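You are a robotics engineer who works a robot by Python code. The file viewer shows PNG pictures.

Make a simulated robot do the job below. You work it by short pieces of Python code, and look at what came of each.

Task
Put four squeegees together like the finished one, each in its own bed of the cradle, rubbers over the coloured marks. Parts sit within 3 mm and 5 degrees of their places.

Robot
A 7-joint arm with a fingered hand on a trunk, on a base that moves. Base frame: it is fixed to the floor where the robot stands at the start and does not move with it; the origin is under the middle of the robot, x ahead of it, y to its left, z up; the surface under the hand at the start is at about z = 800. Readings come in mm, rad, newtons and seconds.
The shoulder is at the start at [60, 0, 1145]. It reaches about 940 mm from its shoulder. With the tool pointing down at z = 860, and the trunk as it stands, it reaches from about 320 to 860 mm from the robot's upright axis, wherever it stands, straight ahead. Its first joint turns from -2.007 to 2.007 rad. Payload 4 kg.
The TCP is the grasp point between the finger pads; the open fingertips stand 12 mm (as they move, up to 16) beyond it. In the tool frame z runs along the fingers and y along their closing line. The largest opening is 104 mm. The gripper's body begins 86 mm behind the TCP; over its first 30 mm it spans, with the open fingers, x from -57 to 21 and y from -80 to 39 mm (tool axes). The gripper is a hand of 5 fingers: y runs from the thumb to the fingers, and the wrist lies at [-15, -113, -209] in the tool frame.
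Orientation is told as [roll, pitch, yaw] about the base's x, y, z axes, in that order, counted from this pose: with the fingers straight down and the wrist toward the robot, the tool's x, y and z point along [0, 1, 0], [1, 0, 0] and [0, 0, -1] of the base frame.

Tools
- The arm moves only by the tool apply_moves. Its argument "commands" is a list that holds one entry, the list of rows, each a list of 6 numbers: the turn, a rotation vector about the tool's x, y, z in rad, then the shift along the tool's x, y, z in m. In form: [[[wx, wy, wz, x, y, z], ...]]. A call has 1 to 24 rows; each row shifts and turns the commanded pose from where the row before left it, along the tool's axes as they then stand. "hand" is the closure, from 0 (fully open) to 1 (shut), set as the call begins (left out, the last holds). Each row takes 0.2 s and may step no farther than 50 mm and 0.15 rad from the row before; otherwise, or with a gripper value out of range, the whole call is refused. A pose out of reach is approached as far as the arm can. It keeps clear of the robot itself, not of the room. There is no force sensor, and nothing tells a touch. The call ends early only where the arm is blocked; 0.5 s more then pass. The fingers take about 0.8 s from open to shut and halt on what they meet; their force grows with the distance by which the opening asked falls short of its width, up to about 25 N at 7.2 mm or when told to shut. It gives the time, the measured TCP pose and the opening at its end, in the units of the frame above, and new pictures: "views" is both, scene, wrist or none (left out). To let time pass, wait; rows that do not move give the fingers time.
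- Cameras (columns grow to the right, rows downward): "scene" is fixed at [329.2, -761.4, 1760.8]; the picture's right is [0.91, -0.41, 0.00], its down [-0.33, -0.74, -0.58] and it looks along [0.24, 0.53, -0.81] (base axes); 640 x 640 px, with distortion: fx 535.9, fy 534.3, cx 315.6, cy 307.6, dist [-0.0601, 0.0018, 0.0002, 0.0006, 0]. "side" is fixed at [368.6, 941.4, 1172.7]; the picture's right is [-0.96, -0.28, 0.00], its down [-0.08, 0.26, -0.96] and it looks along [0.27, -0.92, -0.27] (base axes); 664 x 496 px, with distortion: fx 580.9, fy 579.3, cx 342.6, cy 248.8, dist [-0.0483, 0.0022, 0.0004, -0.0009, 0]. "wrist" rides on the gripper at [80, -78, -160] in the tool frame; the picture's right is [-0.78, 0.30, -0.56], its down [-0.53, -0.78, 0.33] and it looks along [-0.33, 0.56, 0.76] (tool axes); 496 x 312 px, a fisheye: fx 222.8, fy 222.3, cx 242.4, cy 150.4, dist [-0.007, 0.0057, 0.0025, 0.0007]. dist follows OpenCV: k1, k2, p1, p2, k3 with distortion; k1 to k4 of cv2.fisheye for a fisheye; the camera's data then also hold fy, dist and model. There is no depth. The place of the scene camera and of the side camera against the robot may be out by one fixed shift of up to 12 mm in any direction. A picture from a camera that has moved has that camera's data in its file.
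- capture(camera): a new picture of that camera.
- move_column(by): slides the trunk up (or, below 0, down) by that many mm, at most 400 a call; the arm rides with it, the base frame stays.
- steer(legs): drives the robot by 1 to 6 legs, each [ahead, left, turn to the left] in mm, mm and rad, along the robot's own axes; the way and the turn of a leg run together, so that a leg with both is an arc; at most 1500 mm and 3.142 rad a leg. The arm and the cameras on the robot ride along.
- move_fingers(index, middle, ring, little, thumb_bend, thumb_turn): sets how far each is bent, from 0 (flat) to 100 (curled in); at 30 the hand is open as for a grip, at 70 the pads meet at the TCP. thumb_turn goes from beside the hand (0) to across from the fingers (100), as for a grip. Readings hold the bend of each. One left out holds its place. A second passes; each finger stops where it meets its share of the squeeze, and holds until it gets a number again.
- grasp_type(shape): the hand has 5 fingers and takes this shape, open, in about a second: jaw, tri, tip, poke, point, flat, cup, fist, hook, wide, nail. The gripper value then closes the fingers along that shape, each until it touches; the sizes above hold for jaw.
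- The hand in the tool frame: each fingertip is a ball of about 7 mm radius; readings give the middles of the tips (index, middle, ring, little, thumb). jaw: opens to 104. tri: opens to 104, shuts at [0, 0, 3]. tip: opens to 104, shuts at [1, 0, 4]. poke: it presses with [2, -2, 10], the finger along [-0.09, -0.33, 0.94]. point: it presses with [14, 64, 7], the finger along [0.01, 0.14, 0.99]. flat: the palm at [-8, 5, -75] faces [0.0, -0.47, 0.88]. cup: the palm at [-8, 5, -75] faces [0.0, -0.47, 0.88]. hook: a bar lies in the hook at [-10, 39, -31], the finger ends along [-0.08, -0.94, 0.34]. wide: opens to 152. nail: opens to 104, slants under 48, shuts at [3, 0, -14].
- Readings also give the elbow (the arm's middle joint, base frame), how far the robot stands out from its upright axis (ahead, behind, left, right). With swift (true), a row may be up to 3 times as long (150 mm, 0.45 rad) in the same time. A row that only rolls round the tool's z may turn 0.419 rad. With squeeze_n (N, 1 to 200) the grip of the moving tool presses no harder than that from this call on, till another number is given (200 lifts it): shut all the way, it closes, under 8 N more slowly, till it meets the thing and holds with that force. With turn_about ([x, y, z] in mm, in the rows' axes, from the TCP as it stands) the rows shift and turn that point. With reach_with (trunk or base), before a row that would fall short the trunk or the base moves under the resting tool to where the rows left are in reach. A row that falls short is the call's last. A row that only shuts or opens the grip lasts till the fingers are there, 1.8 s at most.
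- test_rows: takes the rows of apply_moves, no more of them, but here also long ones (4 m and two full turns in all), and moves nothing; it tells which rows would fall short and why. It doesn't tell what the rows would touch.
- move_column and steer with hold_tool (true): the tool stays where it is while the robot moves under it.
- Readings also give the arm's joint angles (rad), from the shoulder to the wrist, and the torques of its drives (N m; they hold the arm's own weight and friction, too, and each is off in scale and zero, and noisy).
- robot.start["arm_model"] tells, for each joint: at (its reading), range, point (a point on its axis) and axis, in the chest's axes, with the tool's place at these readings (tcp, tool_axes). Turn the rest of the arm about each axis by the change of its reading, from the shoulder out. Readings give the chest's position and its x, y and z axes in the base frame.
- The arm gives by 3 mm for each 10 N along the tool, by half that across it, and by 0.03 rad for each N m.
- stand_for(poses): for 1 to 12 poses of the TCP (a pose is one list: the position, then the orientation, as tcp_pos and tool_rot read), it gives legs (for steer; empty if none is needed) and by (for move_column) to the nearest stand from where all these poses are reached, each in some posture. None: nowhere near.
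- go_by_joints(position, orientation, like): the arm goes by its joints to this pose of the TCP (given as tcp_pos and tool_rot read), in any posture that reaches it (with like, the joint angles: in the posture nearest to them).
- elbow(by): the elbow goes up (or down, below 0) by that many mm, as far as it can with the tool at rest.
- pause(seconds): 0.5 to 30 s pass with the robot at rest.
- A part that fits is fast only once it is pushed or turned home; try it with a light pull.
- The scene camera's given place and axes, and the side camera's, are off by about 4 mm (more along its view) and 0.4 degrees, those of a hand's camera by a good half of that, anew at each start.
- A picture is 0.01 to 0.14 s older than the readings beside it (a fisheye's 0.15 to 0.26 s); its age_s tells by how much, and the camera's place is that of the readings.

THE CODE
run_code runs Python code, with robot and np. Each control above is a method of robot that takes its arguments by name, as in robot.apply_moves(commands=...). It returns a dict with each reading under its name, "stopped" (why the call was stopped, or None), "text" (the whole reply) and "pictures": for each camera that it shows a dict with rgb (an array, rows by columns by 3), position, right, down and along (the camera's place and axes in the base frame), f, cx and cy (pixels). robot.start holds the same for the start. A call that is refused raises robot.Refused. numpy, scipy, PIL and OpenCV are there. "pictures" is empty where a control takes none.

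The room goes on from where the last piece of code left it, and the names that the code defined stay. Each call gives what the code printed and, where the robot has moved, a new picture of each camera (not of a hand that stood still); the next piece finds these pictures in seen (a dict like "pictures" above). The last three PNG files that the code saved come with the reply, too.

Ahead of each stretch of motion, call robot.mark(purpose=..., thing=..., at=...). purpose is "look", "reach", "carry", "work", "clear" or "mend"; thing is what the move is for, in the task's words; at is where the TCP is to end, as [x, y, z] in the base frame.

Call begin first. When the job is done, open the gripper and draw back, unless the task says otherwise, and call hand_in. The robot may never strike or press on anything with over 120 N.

Request:
begin()

```text
The code runs in /workdir/runs/start0.
time_s: 0.0
tcp_pos: [533.4, 397.1, 1084.1]
tool_rot: [-0.003, 0.0, 0.0]
gripper_width: 103.5
shape: jaw
bend: [30.0, 30.0, 30.0, 30.0, 30.0, 97.0]
fingertips: [[6.3, 58.6, 2.5], [-10.8, 58.9, 4.4], [-27.9, 59.4, 0.5], [-42.2, 57.2, -18.9], [0.8, -59.2, 1.7]]
joint angles: [-1.267, 0.721, -0.733, 1.365, 0.023, 0.707, 0.777]
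joint torques: [-1.15, -16.56, -5.16, -9.25, -0.53, -0.84, -0.32]
elbow: [128.0, 218.7, 1407.5]
trunk travel left (down, up): [-725.0, 265.0]
robot x, y, heading: [-0.8, 0.0, 0.003]
stands out: [610.0, 276.0, 442.0, 276.0]
chest position: [2.1, 2.1, 1144.5]
chest axes: [[1.0, 0.0, -0.0011], [0.0, 1.0, -0.0021], [0.0011, 0.0021, 1.0]]
at 0 s; pictures: scene, wrist, side
```

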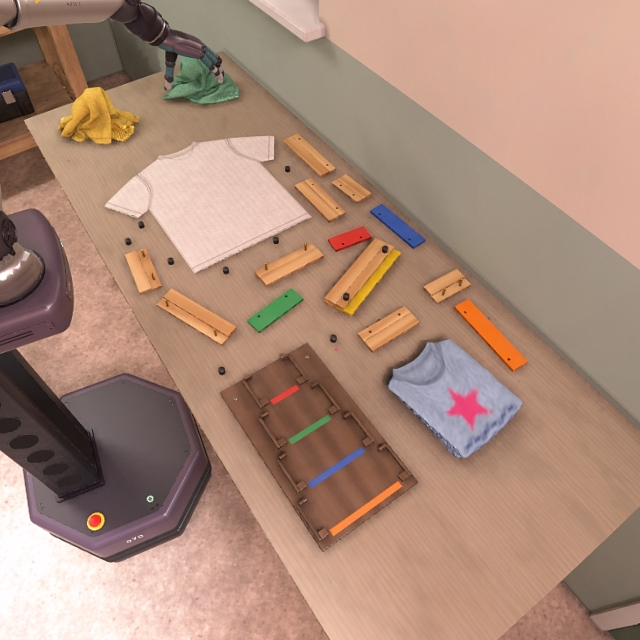

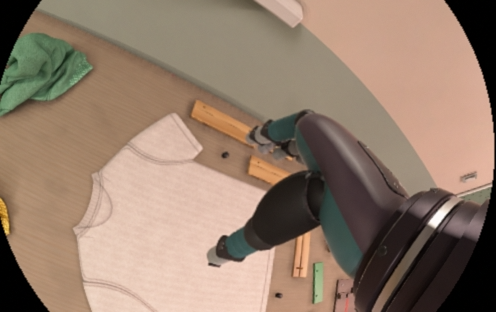

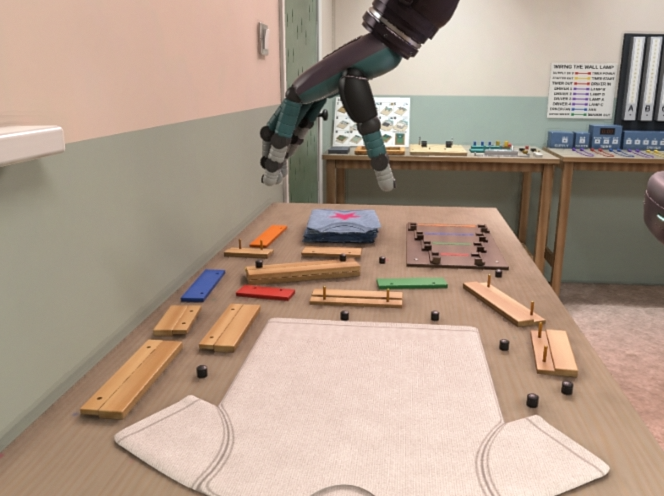

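```python
import cv2, os
from PIL import Image
print(robot.start.keys())
print(robot.start['arm_model'])
P=robot.start['pictures']
for k,v in P.items():
    print(k,{a:(b if a!='rgb' else b.shape) for a,b in v.items()})
def crop(rgb,box,s,name):
    im=Image.fromarray(rgb).crop(box)
    im=im.resize((im.width*s,im.height*s),Image.LANCZOS); im.save(name)
crop(P['scene']['rgb'],(270,120,540,390),4,'a.png')
crop(P['scene']['rgb'],(200,320,440,560),4,'b.png')
crop(P['side']['rgb'],(60,190,620,440),2,'c.png')
print(os.getcwd(), os.listdir('.'))
```

```text
dict_keys(['stopped', 'text', 'time_s', 'tcp_pos', 'tool_rot', 'gripper_width', 'shape', 'bend', 'fingertips', 'joint angles', 'joint torques', 'elbow', 'trunk travel left (down, up)', 'robot x, y, heading', 'stands out', 'chest position', 'chest axes', 'pictures', 'arm_model'])
{'at': [-1.26763, 0.72134, -0.73217, 1.36432, 0.02356, 0.70668, 0.77615], 'range': [[-1.95477, 1.95477], [-0.31416, 2.70526], [-2.56563, 2.56563], [0.03491, 2.6529], [-2.86234, 2.86234], [-2.00713, 2.00713], [-3.00197, 3.00197]], 'point': [[58.9, -2.2, -99.8], [58.8, -2.4, 0.2], [79.4, 63.6, 79.2], [127.5, 217.6, 263.5], [220.3, 268.7, 227.2], [417.5, 377.3, 149.8], [459.7, 377.4, 94.0]], 'axis': [[0.0011, 0.0021, -1.0], [-0.9544, 0.2986, -0.0004], [0.1964, 0.6286, 0.7525], [-0.5594, 0.7021, -0.4406], [0.8284, 0.4562, -0.3249], [-0.5586, 0.7148, -0.4207], [0.6039, 0.0028, -0.7971]], 'slides': [False, False, False, False, False, False, False], 'tcp': [531.5, 393.0, -59.1], 'tool_axes': [[-0.0003, 1.0, 0.0033], [1.0, 0.0003, 0.0026], [0.0026, 0.0033, -1.0]]}
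scene {'position': array([ 329.2, -761.4, 1760.8]), 'right': array([ 0.9113, -0.4117,  0.    ]), 'down': array([-0.3343, -0.7401, -0.5835]), 'along': array([ 0.2402,  0.5318, -0.8121]), 'f': 535.9, 'cx': 315.6, 'cy': 307.6, 'fy': 534.3, 'dist': array([-0.0601,  0.0018,  0.0002,  0.0006,  0.    ]), 'model': 'radial', 'age_s': 0.061, 'rgb': (640, 640, 3)}
wrist {'position': array([ 454.7,  477.1, 1242.7]), 'right': array([ 0.2948, -0.7755,  0.5584]), 'down': array([-0.7771, -0.5345, -0.332 ]), 'along': array([ 0.556 , -0.3361, -0.7603]), 'f': 222.8, 'cx': 242.4, 'cy': 150.4, 'fy': 222.3, 'dist': array([-0.007 ,  0.0057,  0.0025,  0.0007]), 'model': 'fisheye', 'age_s': 0.207, 'rgb': (312, 496, 3)}
side {'position': array([ 368.6,  941.4, 1172.7]), 'right': array([-0.9601, -0.2796,  0.    ]), 'down': array([-0.0768,  0.2637, -0.9615]), 'along': array([ 0.2689, -0.9232, -0.2747]), 'f': 580.9, 'cx': 342.6, 'cy': 248.8, 'fy': 579.3, 'dist': array([-0.0483,  0.0022,  0.0004, -0.0009,  0.    ]), 'model': 'radial', 'age_s': 0.09, 'rgb': (496, 664, 3)}
/workdir/runs/start0 ['now.json', '.link', '.new', 'a.png', '.mark', 'c.png', '.shown', 'printed.txt', 'pics', 'b.png']
at 0 s; pictures: a.png, b.png, c.png
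```

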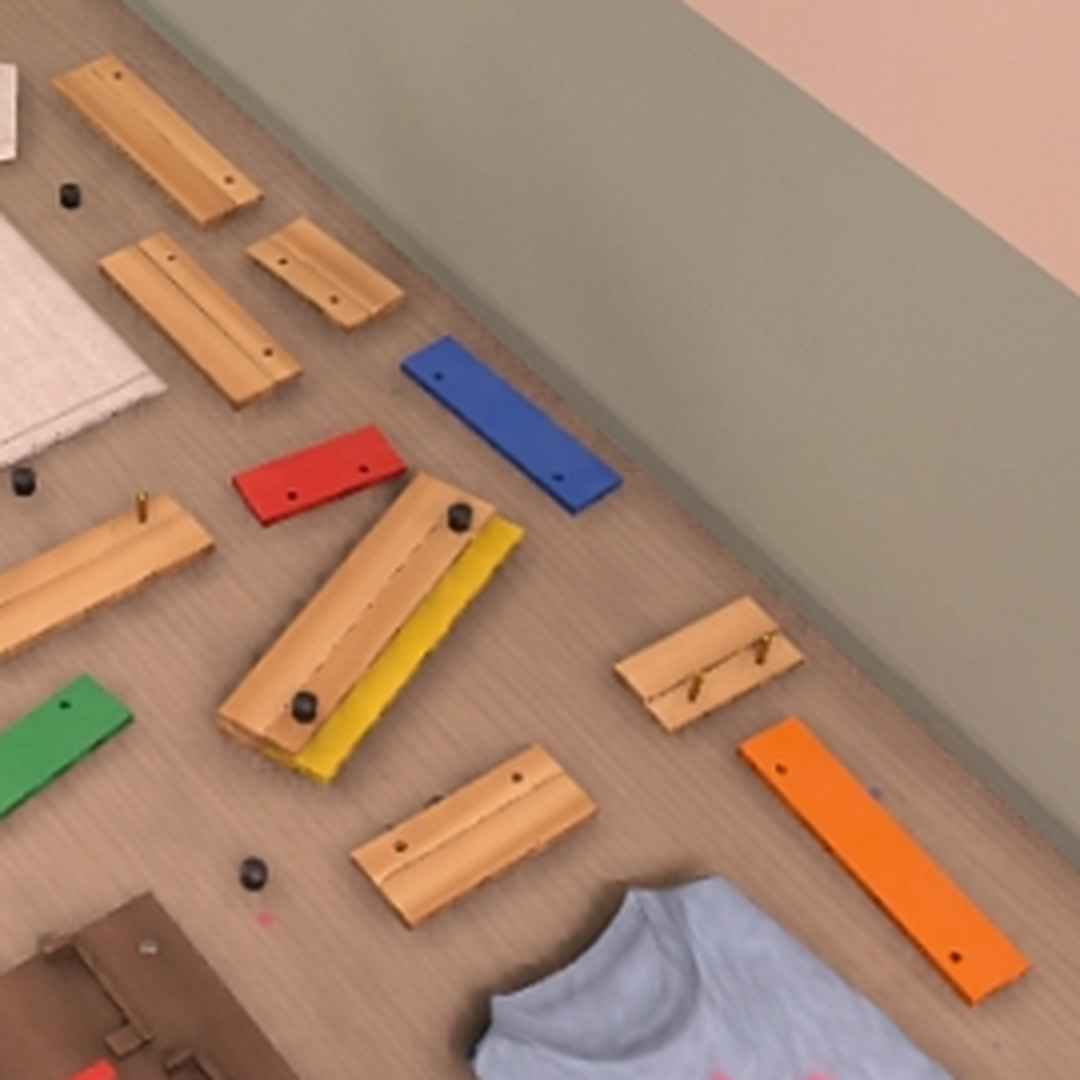

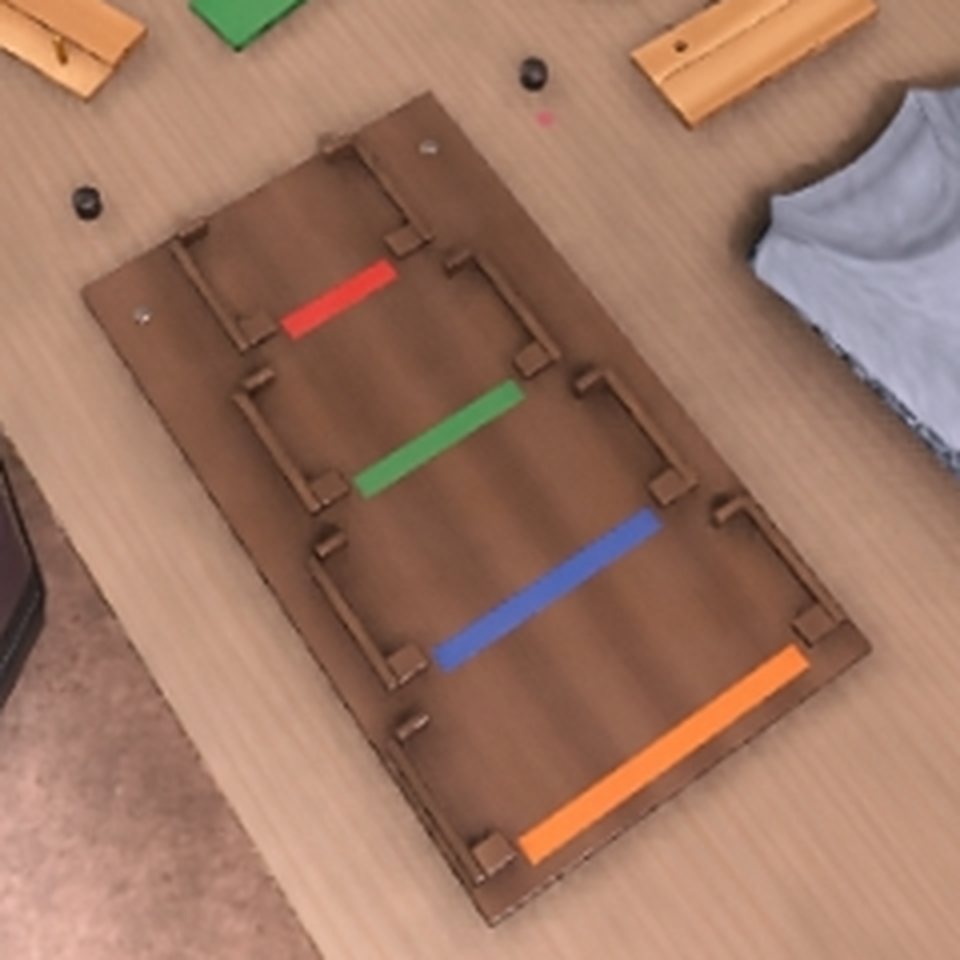

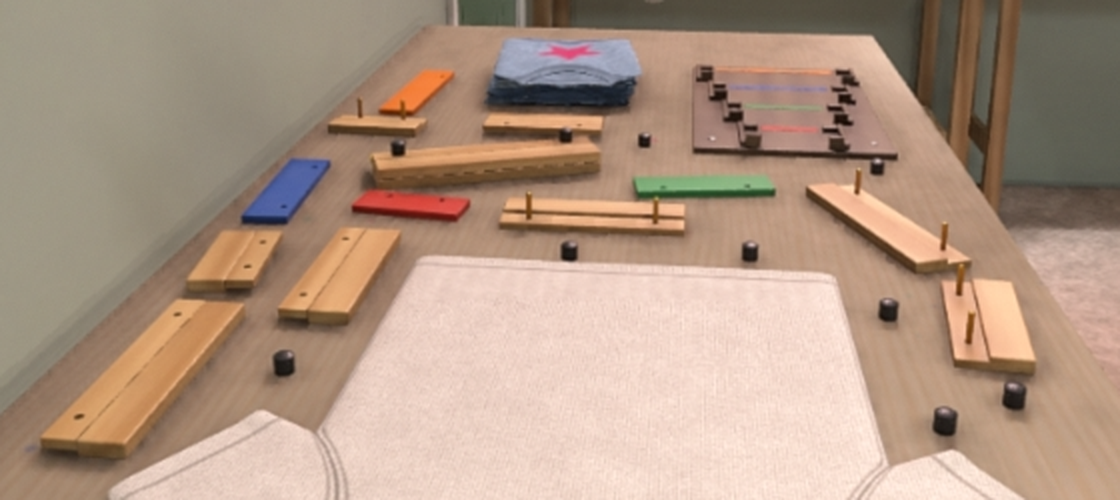

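```python
from scipy.spatial.transform import Rotation as Rot
from scipy.optimize import least_squares
from PIL import ImageDraw
def proj(c,X):
    X=np.asarray(X,float); d=X-c['position']
    x=d@c['right']; y=d@c['down']; z=d@c['along']
    k=c['dist']
    if c['model']=='fisheye':
        r=np.hypot(x,y); th=np.arctan2(r,z)
        td=th*(1+k[0]*th**2+k[1]*th**4+k[2]*th**6+k[3]*th**8)
        s=td/np.maximum(r,1e-9); u=x*s; v=y*s
    else:
        a=x/z;b=y/z;r2=a*a+b*b
        f=1+k[0]*r2+k[1]*r2**2+k[4]*r2**3
        u=a*f+2*k[2]*a*b+k[3]*(r2+2*a*a); v=b*f+k[2]*(r2+2*b*b)+2*k[3]*a*b
    return np.stack([u*c['f']+c['cx'],v*c['fy']+c['cy']],-1)
def ray(c,uv):
    K=np.array([[c['f'],0,c['cx']],[0,c['fy'],c['cy']],[0,0,1]])
    uv=np.asarray(uv,float)
    if c['model']=='fisheye':
        u=(uv[0]-c['cx'])/c['f']; v=(uv[1]-c['cy'])/c['fy']; td=np.hypot(u,v); k=c['dist']; th=td
        for i in range(20): th=td/(1+k[0]*th**2+k[1]*th**4+k[2]*th**6+k[3]*th**8)
        d=np.array([u/td*np.sin(th),v/td*np.sin(th),np.cos(th)])
    else:
        p=cv2.undistortPoints(uv.reshape(1,1,2),K,c['dist'])[0,0]; d=np.array([p[0],p[1],1])
    D=d[0]*c['right']+d[1]*c['down']+d[2]*c['along']
    return D/np.linalg.norm(D)
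def onz(c,uv,z):
    D=ray(c,uv); return c['position']+D*(z-c['position'][2])/D[2]
def tri(obs):
    A=np.zeros((3,3));b=np.zeros(3)
    for c,uv in obs:
        D=ray(c,uv); M=np.eye(3)-np.outer(D,D); A+=M; b+=M@c['position']
    X=np.linalg.solve(A,b)
    return X,[np.round(proj(c,X)-uv,2) for c,uv in obs]
def ortho(c,x0,x1,y0,y1,z,s=2,name=None,grid=50,gain=1.0):
    # picture: up = +x, left = +y
    xs=np.arange(x1,x0,-1/s); ys=np.arange(y1,y0,-1/s)
    Y,X=np.meshgrid(ys,xs)
    uv=proj(c,np.stack([X,Y,np.full_like(X,z)],-1)).astype(np.float32)
    im=cv2.remap(c['rgb'],uv[...,0],uv[...,1],cv2.INTER_CUBIC)
    im=np.clip(im.astype(float)*gain,0,255).astype(np.uint8)
    I=Image.fromarray(im)
    if grid:
        d=ImageDraw.Draw(I)
        for x in np.arange(np.ceil(x0/grid)*grid,x1,grid):
            d.text((2,(x1-x)*s-5),str(int(x)),fill=(255,255,0))
            for y in np.arange(np.ceil(y0/grid)*grid,y1,grid):
                u=(y1-y)*s;v=(x1-x)*s
                d.line((u-2,v,u+2,v),fill=(0,255,255));d.line((u,v-2,u,v+2),fill=(0,255,255))
        for y in np.arange(np.ceil(y0/grid)*grid,y1,grid):
            d.text(((y1-y)*s-10,2),str(int(y)),fill=(255,255,0))
    if name: I.save(name)
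    return I
S0=P['scene'];D0=P['side'];W0=P['wrist']
ortho(S0,250,950,-600,450,800,1.3,'a.png')
ortho(D0,250,950,-600,450,800,1.3,'b.png')
crop(P['scene']['rgb'],(110,210,340,390),5,'c.png')
```

```text
at 0 s; pictures: a.png, b.png, c.png
```

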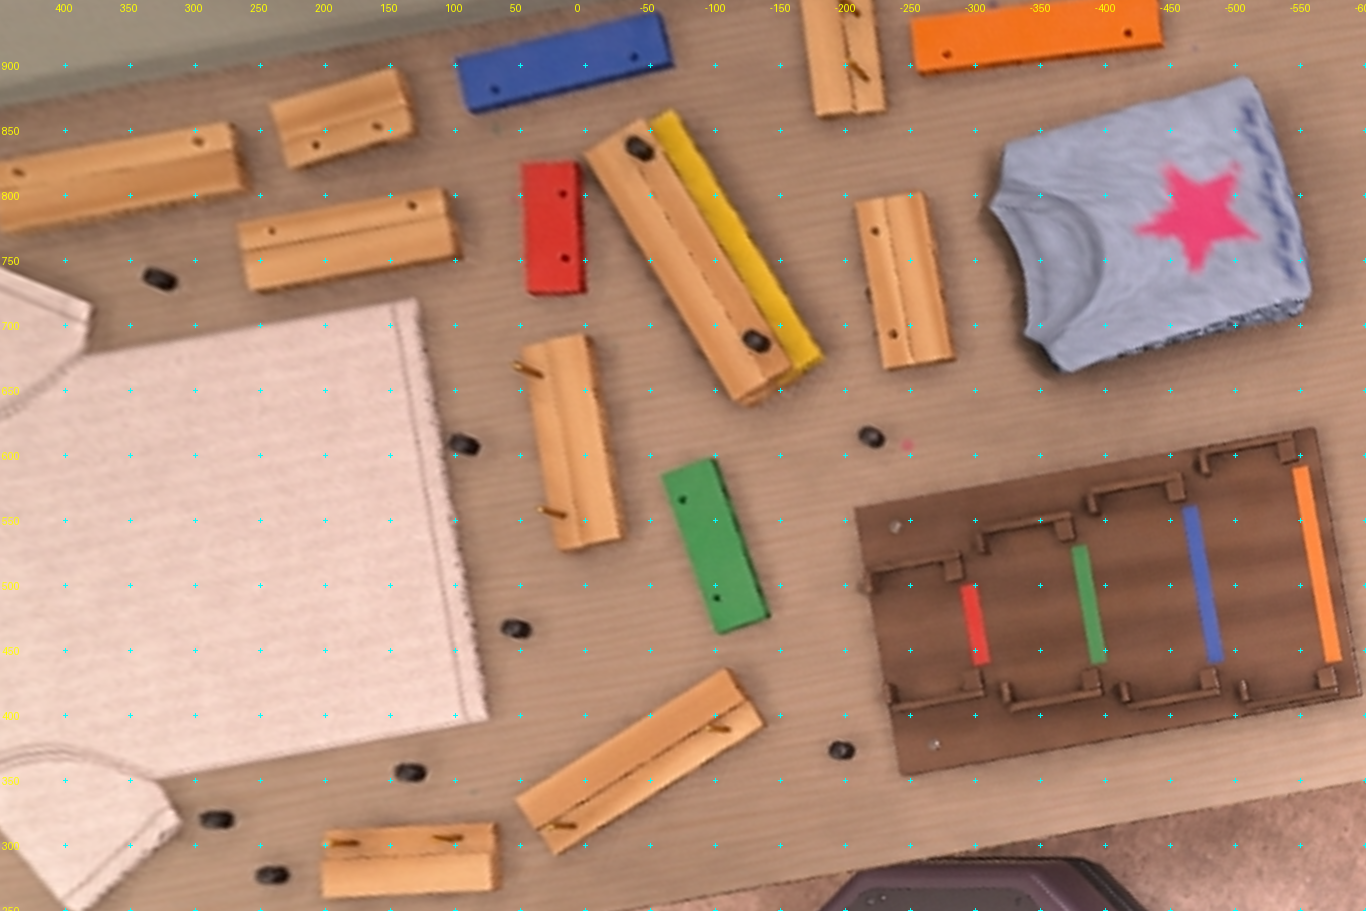

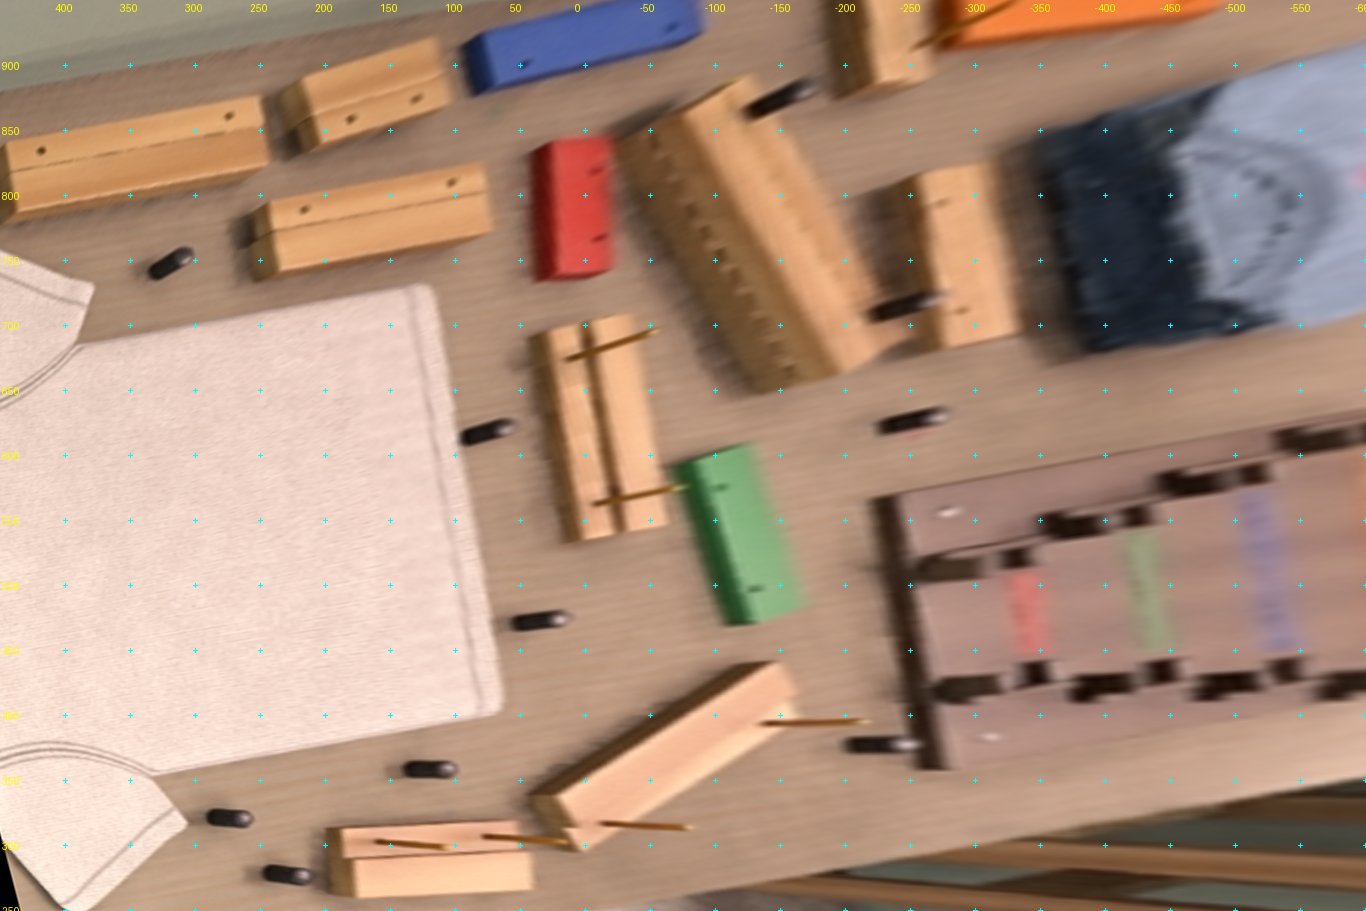

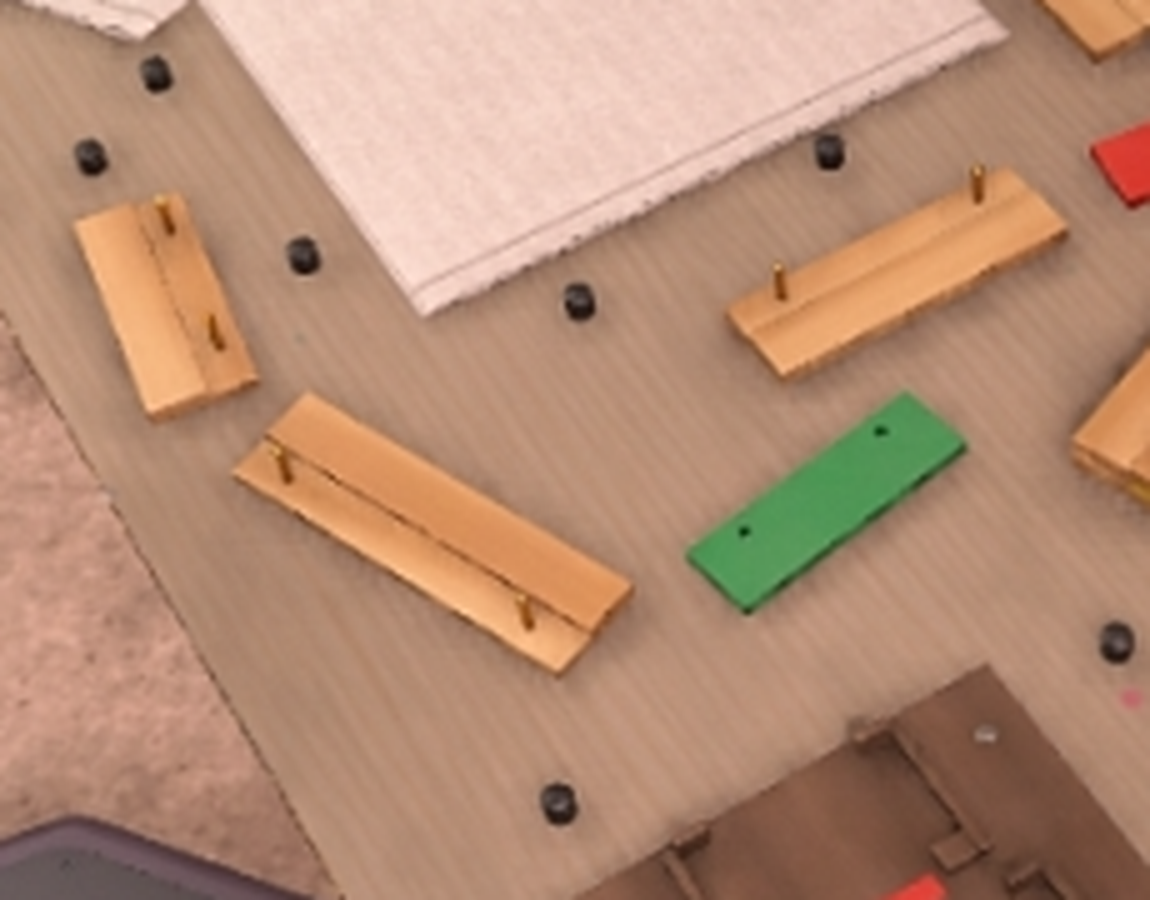

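```python
def avgcap(cam,n=6):
    L=[robot.capture(camera=cam)['pictures'][cam] for i in range(n)]
    c=dict(L[-1]); A=np.stack([l['rgb'].astype(float) for l in L]); c['rgb']=np.round(A.mean(0)).astype(np.uint8)
    return c,A.std(0).mean()
S0,a=avgcap('scene');D0,b=avgcap('side');W0,c_=avgcap('wrist');print(a,b,c_)
print(robot.capture(camera='side')['time_s'])
crop(D0['rgb'],(70,280,280,430),5,'a.png')
crop(D0['rgb'],(210,215,410,330),6,'b.png')
crop(D0['rgb'],(395,210,595,415),5,'c.png')
```

```text
0.6602299278387541 0.684985341300782 3.6278777229065833
Traceback (most recent call last):
  File "code3", line 7, in <module>
    print(robot.capture(camera='side')['time_s'])
          ~~~~~~~~~~~~~~~~~~~~~~~~~~~~^^^^^^^^^^
KeyError: 'time_s'
at 0 s; pictures: none, as the robot has not moved
```

```python
crop(D0['rgb'],(70,280,280,430),5,'a.png')
crop(D0['rgb'],(210,215,410,330),6,'b.png')
crop(D0['rgb'],(395,210,595,415),5,'c.png')
```

```text
at 0 s; pictures: a.png, b.png, c.png
```

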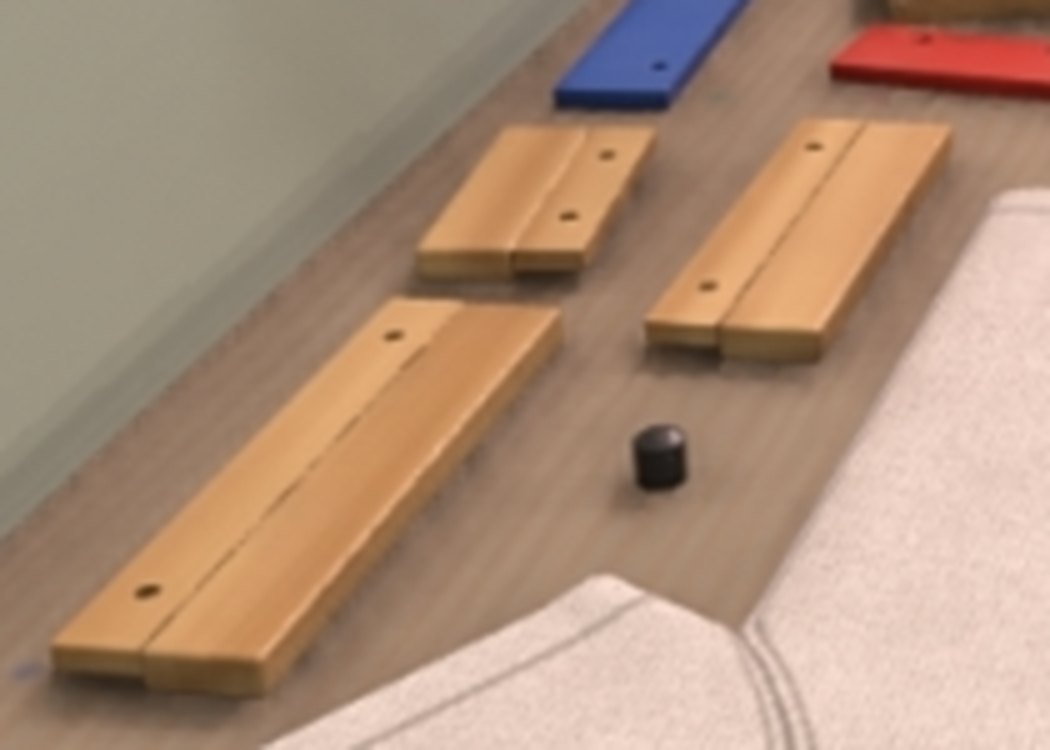

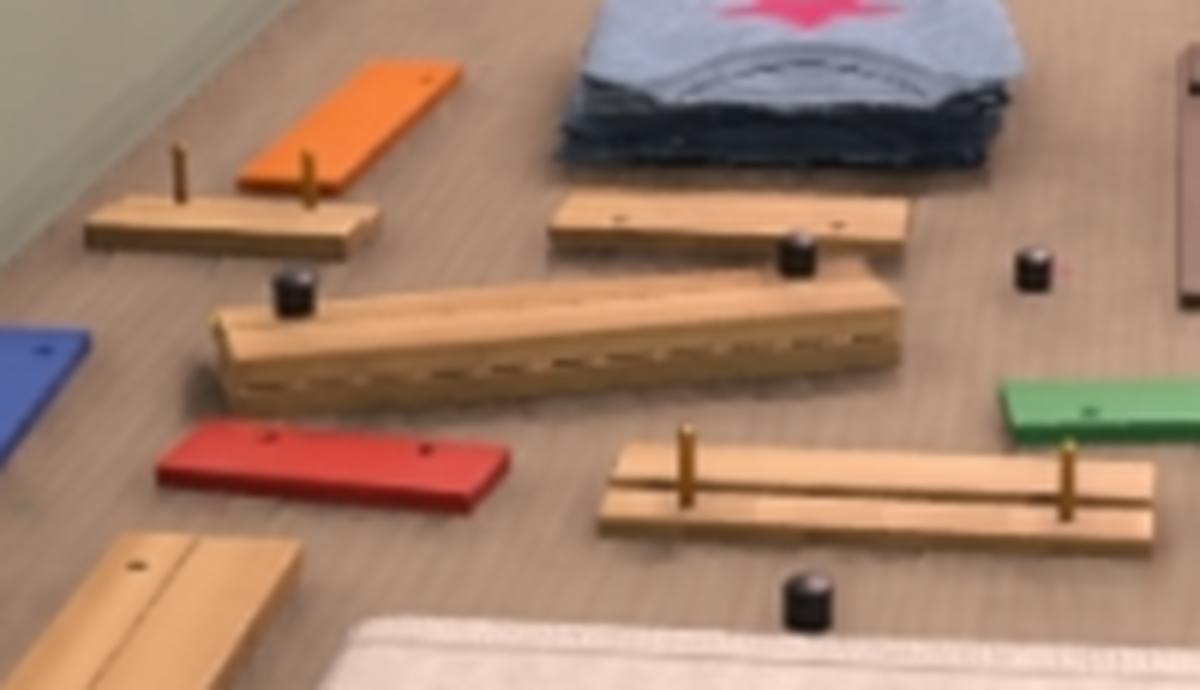

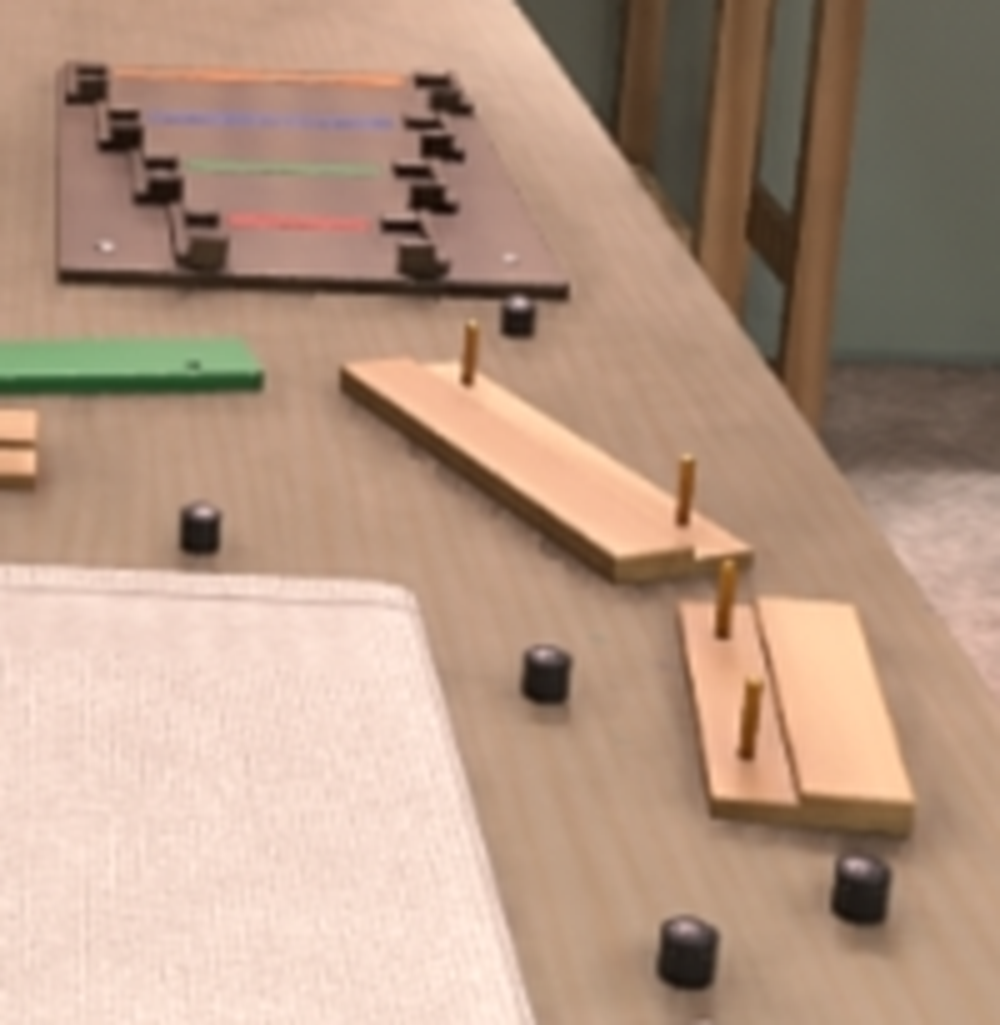

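```python
import time
crop(D0['rgb'],(240,40,420,210),6,'a.png')
crop(W0['rgb'],(170,80,370,290),5,'b.png')
crop(S0['rgb'],(0,180,330,640),2,'c.png')
for uv in [(26,121),(130,305),(200,403),(300,535),(385,638)]:
    print(uv,onz(S0,uv,800).round())
octo=[(57,397),(124,374),(178,392),(206,458),(180,517),(110,547),(30,515)]
for z in (100,150,200,250,300):
    print(z,[tuple(onz(S0,uv,z)[:2].round().astype(int).tolist()) for uv in octo+[(57,500),(103,483),(92,432)]])
for z in (850,900,950,1000,1050):
    print(z,[tuple(onz(S0,uv,z)[:2].round().astype(int).tolist()) for uv in [(40,210),(66,255),(68,295),(0,330),(70,325)]])
```

```text
(26, 121) [ 96. 875. 800.]
(130, 305) [239.  45. 800.]
(200, 403) [ 311. -250.  800.]
(300, 535) [ 392. -558.  800.]
(385, 638) [ 450. -755.  800.]
100 [(-152, 347), (84, 341), (241, 194), (257, -70), (128, -215), (-87, -216), (-295, -27), (-210, -14), (-65, -18), (-64, 168)]
150 [(-137, 313), (92, 308), (243, 165), (259, -91), (134, -231), (-75, -233), (-277, -49), (-194, -36), (-53, -40), (-52, 140)]
200 [(-123, 280), (99, 275), (246, 137), (261, -112), (140, -248), (-62, -249), (-258, -71), (-177, -59), (-42, -62), (-40, 112)]
250 [(-108, 247), (106, 241), (249, 108), (264, -133), (146, -264), (-50, -265), (-239, -93), (-161, -81), (-30, -85), (-28, 84)]
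300 [(-94, 213), (114, 208), (251, 79), (266, -154), (152, -281), (-37, -282), (-220, -115), (-145, -104), (-18, -107), (-16, 56)]
850 [(102, 385), (139, 206), (125, 86), (-23, 53), (116, 4)]
900 [(114, 322), (150, 153), (136, 39), (-3, 8), (128, -38)]
950 [(127, 259), (160, 100), (148, -7), (16, -37), (140, -80)]
1000 [(139, 196), (171, 46), (159, -54), (35, -81), (151, -122)]
1050 [(152, 134), (181, -7), (170, -100), (55, -126), (163, -164)]
at 0 s; pictures: a.png, b.png, c.png
```

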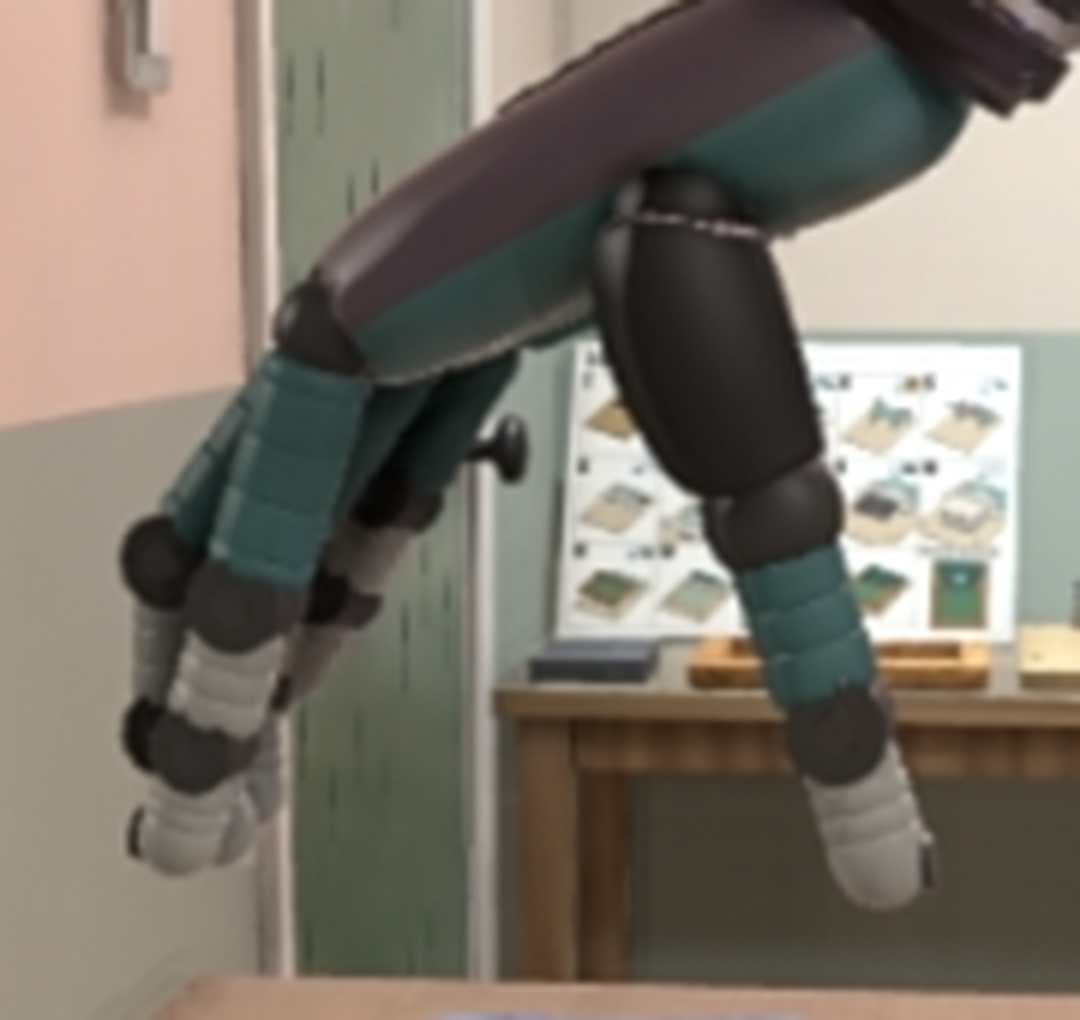

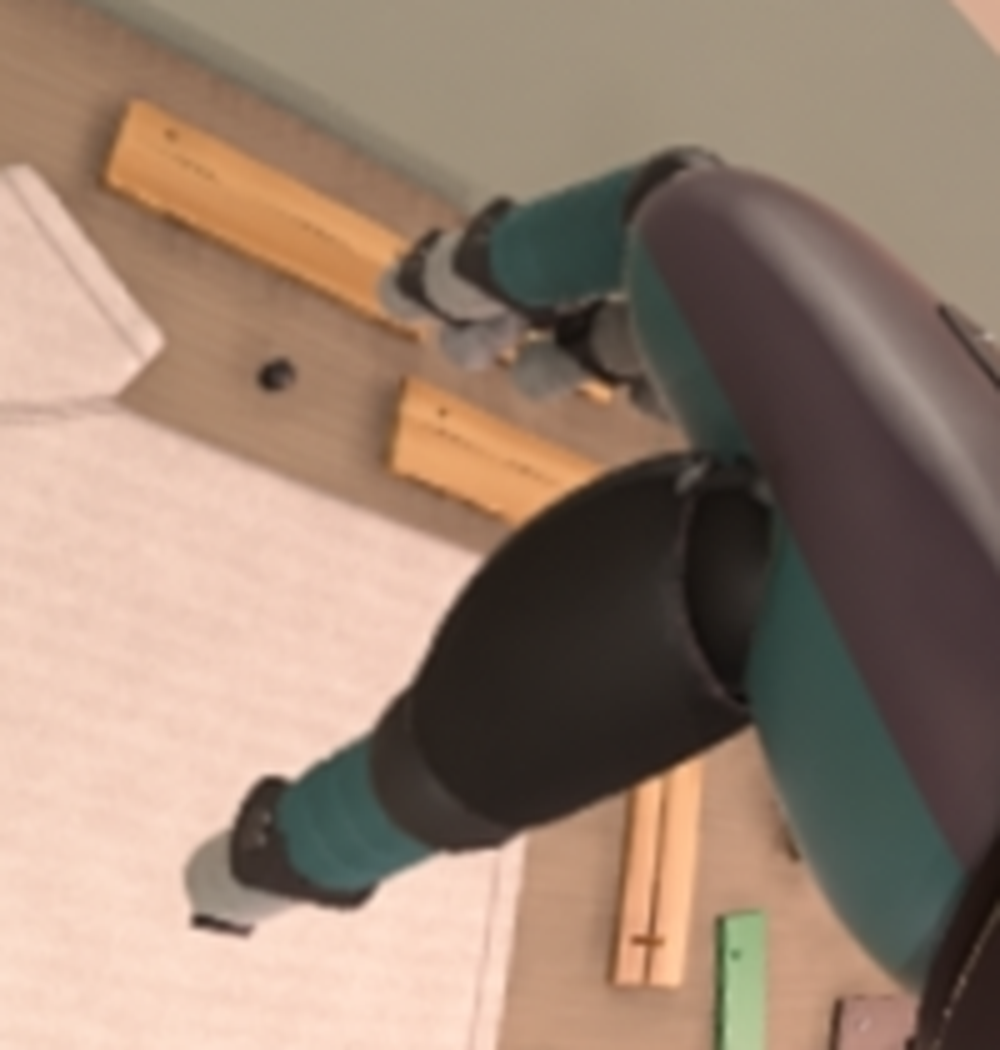

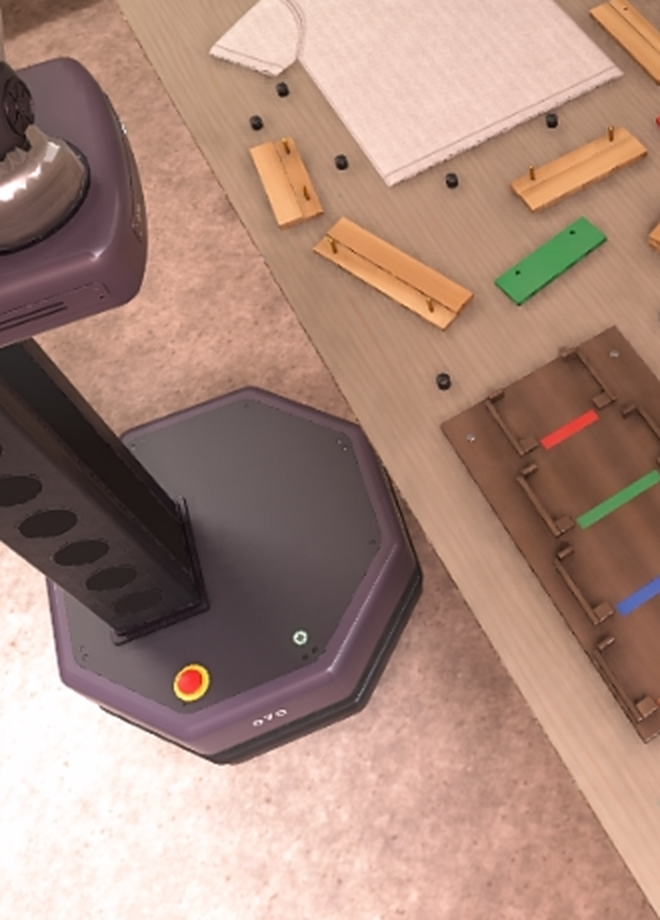

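```python
ortho(S0,150,1050,-700,520,800,1.1,'a.png')
print(D0['position'])
for uv in [(655,238),(648,215),(646,190),(655,172)]:
    D=ray(D0,uv)
    for y in (130,0):
        print(uv,y,(D0['position']+D*(y-D0['position'][1])/D[1]).round())
crop(D0['rgb'],(560,130,664,300),5,'b.png')
AM=robot.start['arm_model']
q0=np.array(AM['at']);QR=np.array(AM['range']);JP=np.array(AM['point']);JA=np.array(AM['axis']);JA/=np.linalg.norm(JA,axis=1)[:,None]
T0=np.array(AM['tcp']);R0c=np.array(AM['tool_axes']).T
RB=np.array([[0,1,0],[1,0,0],[0,0,-1.]]).T
def rv(w): return Rot.from_rotvec(w).as_matrix()
def rpyR(r): return Rot.from_euler('xyz',r).as_matrix()@RB
def Rrpy(R): return Rot.from_matrix(R@RB.T).as_euler('xyz')
def fk(q,full=False):
    R=np.eye(3);t=np.zeros(3);pts=[];ax=[]
    for i in range(7):
        pts.append(R@JP[i]+t);ax.append(R@JA[i])
        Ri=rv(JA[i]*(q[i]-q0[i])); ti=JP[i]-Ri@JP[i]
        t=R@ti+t;R=R@Ri
    if full: return R@T0+t,R@R0c,np.array(pts),np.array(ax)
    return R@T0+t,R@R0c
print(fk(np.zeros(7),True))
Rs=rpyR(robot.start['tool_rot']);ps=np.array(robot.start['tcp_pos'])
print(Rs.T@(W0['position']-ps), Rs.T@np.stack([W0['right'],W0['down'],W0['along']],1))
print(open('now.json').read()[:1500]); print(os.listdir('pics'))
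```

```text
[ 368.6  941.4 1172.7]
(655, 238) 130 [178. 130. 980.]
(655, 238) 0 [147.   0. 949.]
(648, 215) 130 [ 190.  130. 1010.]
(648, 215) 0 [162.   0. 984.]
(646, 190) 130 [ 197.  130. 1043.]
(646, 190) 0 [ 169.    0. 1022.]
(655, 172) 130 [ 189.  130. 1067.]
(655, 172) 0 [ 160.    0. 1050.]
(array([ 93.0565166 ,  10.6997719 , 935.63317411]), array([[-8.73427098e-06, -7.99345994e-01,  6.00879172e-01],
       [ 1.00000335e+00, -1.24031896e-03, -1.64766382e-03],
       [ 2.06685335e-03,  6.00875439e-01,  7.99349208e-01]]), array([[ 5.89000000e+01, -2.20000000e+00, -9.98000000e+01],
       [ 5.88025294e+01, -2.41655845e+00,  1.99968010e-01],
       [ 5.86798099e+01, -2.62405283e+00,  1.05182356e+02],
       [ 5.84046122e+01, -3.12239099e+00,  3.50122708e+02],
       [ 5.81972888e+01, -3.39770456e+00,  4.62107623e+02],
       [ 5.79700896e+01, -3.85964464e+00,  7.00167059e+02],
       [ 5.79985832e+01, -4.03163888e+00,  7.70127474e+02]]), array([[ 1.09999691e-03,  2.09999410e-03, -9.99997190e-01],
       [ 5.09826411e-05,  9.99997745e-01,  2.12283087e-03],
       [-1.17971447e-03, -2.16796896e-03,  9.99996954e-01],
       [ 9.10010313e-05,  9.99997811e-01,  2.09047670e-03],
       [-1.15572796e-03, -2.04836868e-03,  9.99997234e-01],
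       [ 2.94980633e-05,  9.99997834e-01,  2.08135596e-03],
       [-1.16415939e-03, -2.07845027e-03,  9.99997162e-01]]))
[  79.52384071  -78.7        -158.83928594] [[-0.77717171 -0.5335016  -0.33381759]
 [ 0.2948     -0.7771      0.556     ]
 [-0.55607099  0.333602    0.76130488]]
{"scene": "pics/001_scene", "wrist": "pics/001_wrist", "side": "pics/001_side"}
['001_scene.png', '012_side.png', '016_wrist.json', '011_side.png', '010_side.png', '009_side.png', '000_scene.png', '006_scene.png', '002_scene.png', '007_scene.png', '008_side.json', '000_wrist.json', '000_scene.json', '018_wrist.json', '020_side.png', '001_wrist.json', '020_side.json', '014_wrist.json', '013_side.json', '001_side.png', '001_side.json', '005_scene.png', '001_wrist.png', '010_side.json', '017_wrist.json', '005_scene.json', '003_scene.json', '003_scene.png', '000_wrist.png', '009_side.json', '019_wrist.png', '006_scene.json', '014_wrist.png', '007_scene.json', '015_wrist.json', '019_wrist.json', '012_side.json', '017_wrist.png', '004_scene.json', '015_wrist.png', '011_side.json', '016_wrist.png', '002_scene.json', '000_side.json', '004_scene.png', '008_side.png', '018_wrist.png', '013_side.png', '001_scene.json', '000_side.png']
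at 0 s; pictures: a.png, b.png
```

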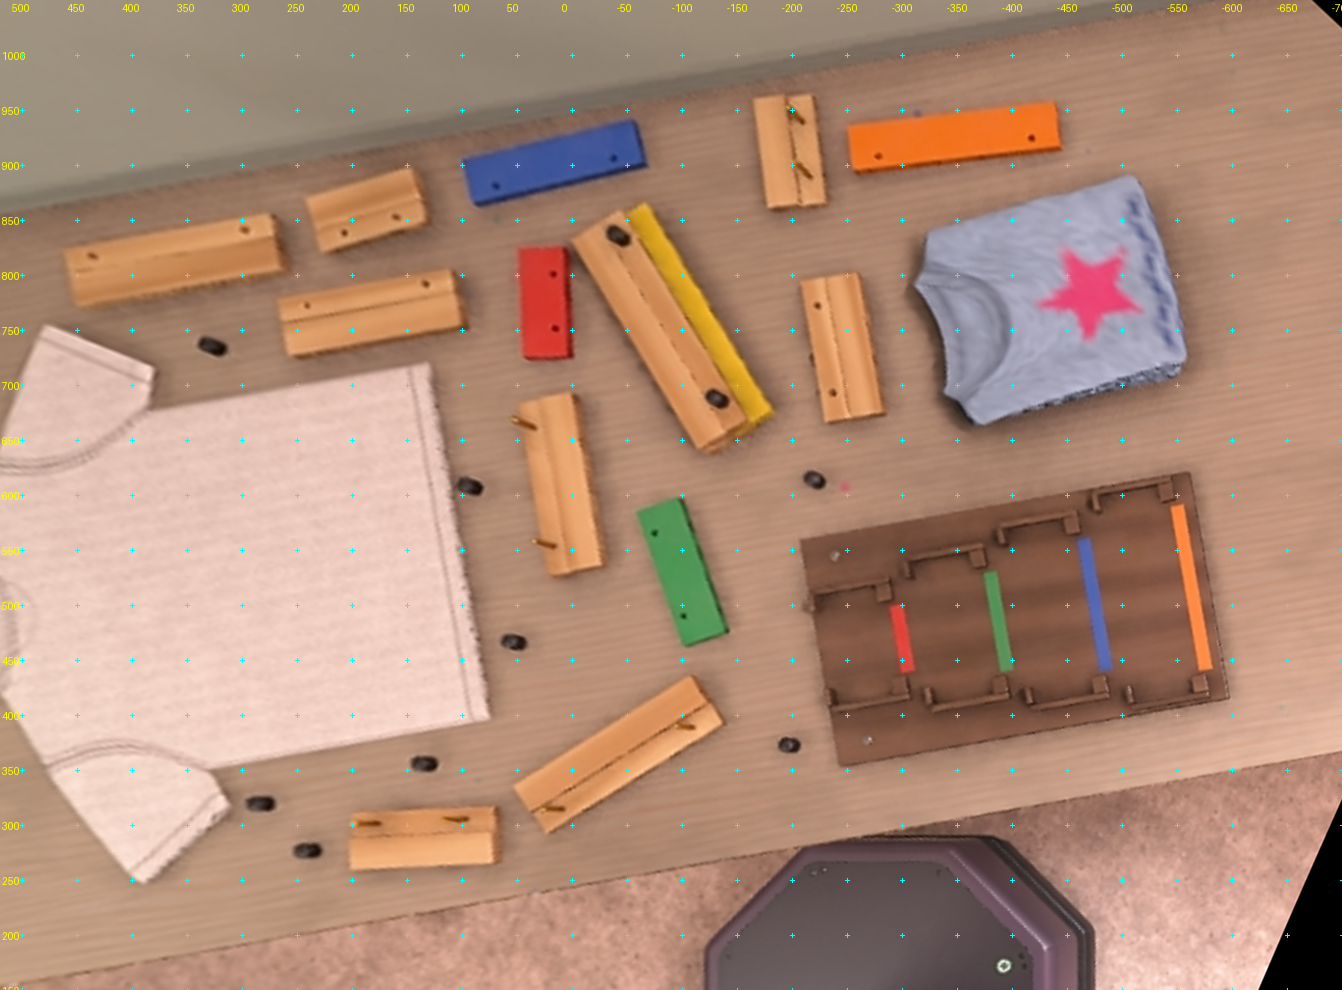

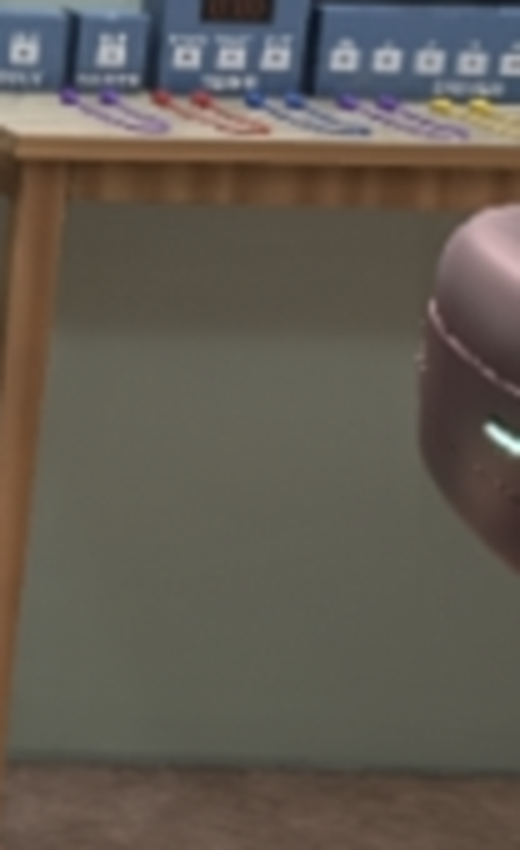

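```python
def edgepts(c,p0,p1,n=20,w=5):
    g=c['rgb'].astype(np.float32); out=[]
    p0=np.array(p0,float);p1=np.array(p1,float);t=(p1-p0)/np.linalg.norm(p1-p0);nn=np.array([-t[1],t[0]])
    s=np.arange(-w,w+.01,.25)
    for a in np.linspace(0,1,n):
        pts=(p0+(p1-p0)*a)[None]+s[:,None]*nn
        v=cv2.remap(g,pts[:,0:1].astype(np.float32),pts[:,1:2].astype(np.float32),cv2.INTER_CUBIC)[:,0]
        d=np.linalg.norm(v[4:]-v[:-4],axis=1);i=d.argmax();out.append(pts[i+2])
    return np.array(out)
def plane(c,pts):
    D=np.array([ray(c,p) for p in pts]);n=np.linalg.svd(D)[2][-1];return n,n@c['position']
e1=edgepts(S0,(335,46),(635,261),w=8);e2=edgepts(D0,(70,146),(275,107),w=8)
n1,d1=plane(S0,e1);n2,d2=plane(D0,e2)
for y in (-400,0,400):
    A=np.array([n1,n2,[0,1,0]]);print(np.linalg.solve(A,[d1,d2,y]).round(1))
e3=edgepts(S0,(270,95),(600,391),w=6)
print(np.array([onz(S0,p,800) for p in e3[::4]]).round())
crop(S0['rgb'],(200,0,400,150),4,'a.png');crop(D0['rgb'],(0,90,300,460),3,'b.png')
print(tri([(S0,(325,27)),(D0,(63,127))]))
print(tri([(S0,(303,37)),(D0,(63,127))]))
```

```text
[1022.1 -400.  1107.2]
[ 947.5    0.  1107.1]
[ 872.9  400.  1107.1]
[[ 828.  683.  800.]
 [ 886.  311.  800.]
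 [ 927.   13.  800.]
 [ 999. -213.  800.]
 [1037. -419.  800.]]
(array([ 869.55063631,  384.84451906, 1131.5694563 ]), [array([-0.67,  2.6 ]), array([-3.21, -4.36])])
(array([ 830.45326558,  415.6278922 , 1119.68249781]), [array([ 1.13, -4.96]), array([6.87, 8.93])])
at 0 s; pictures: a.png, b.png
```

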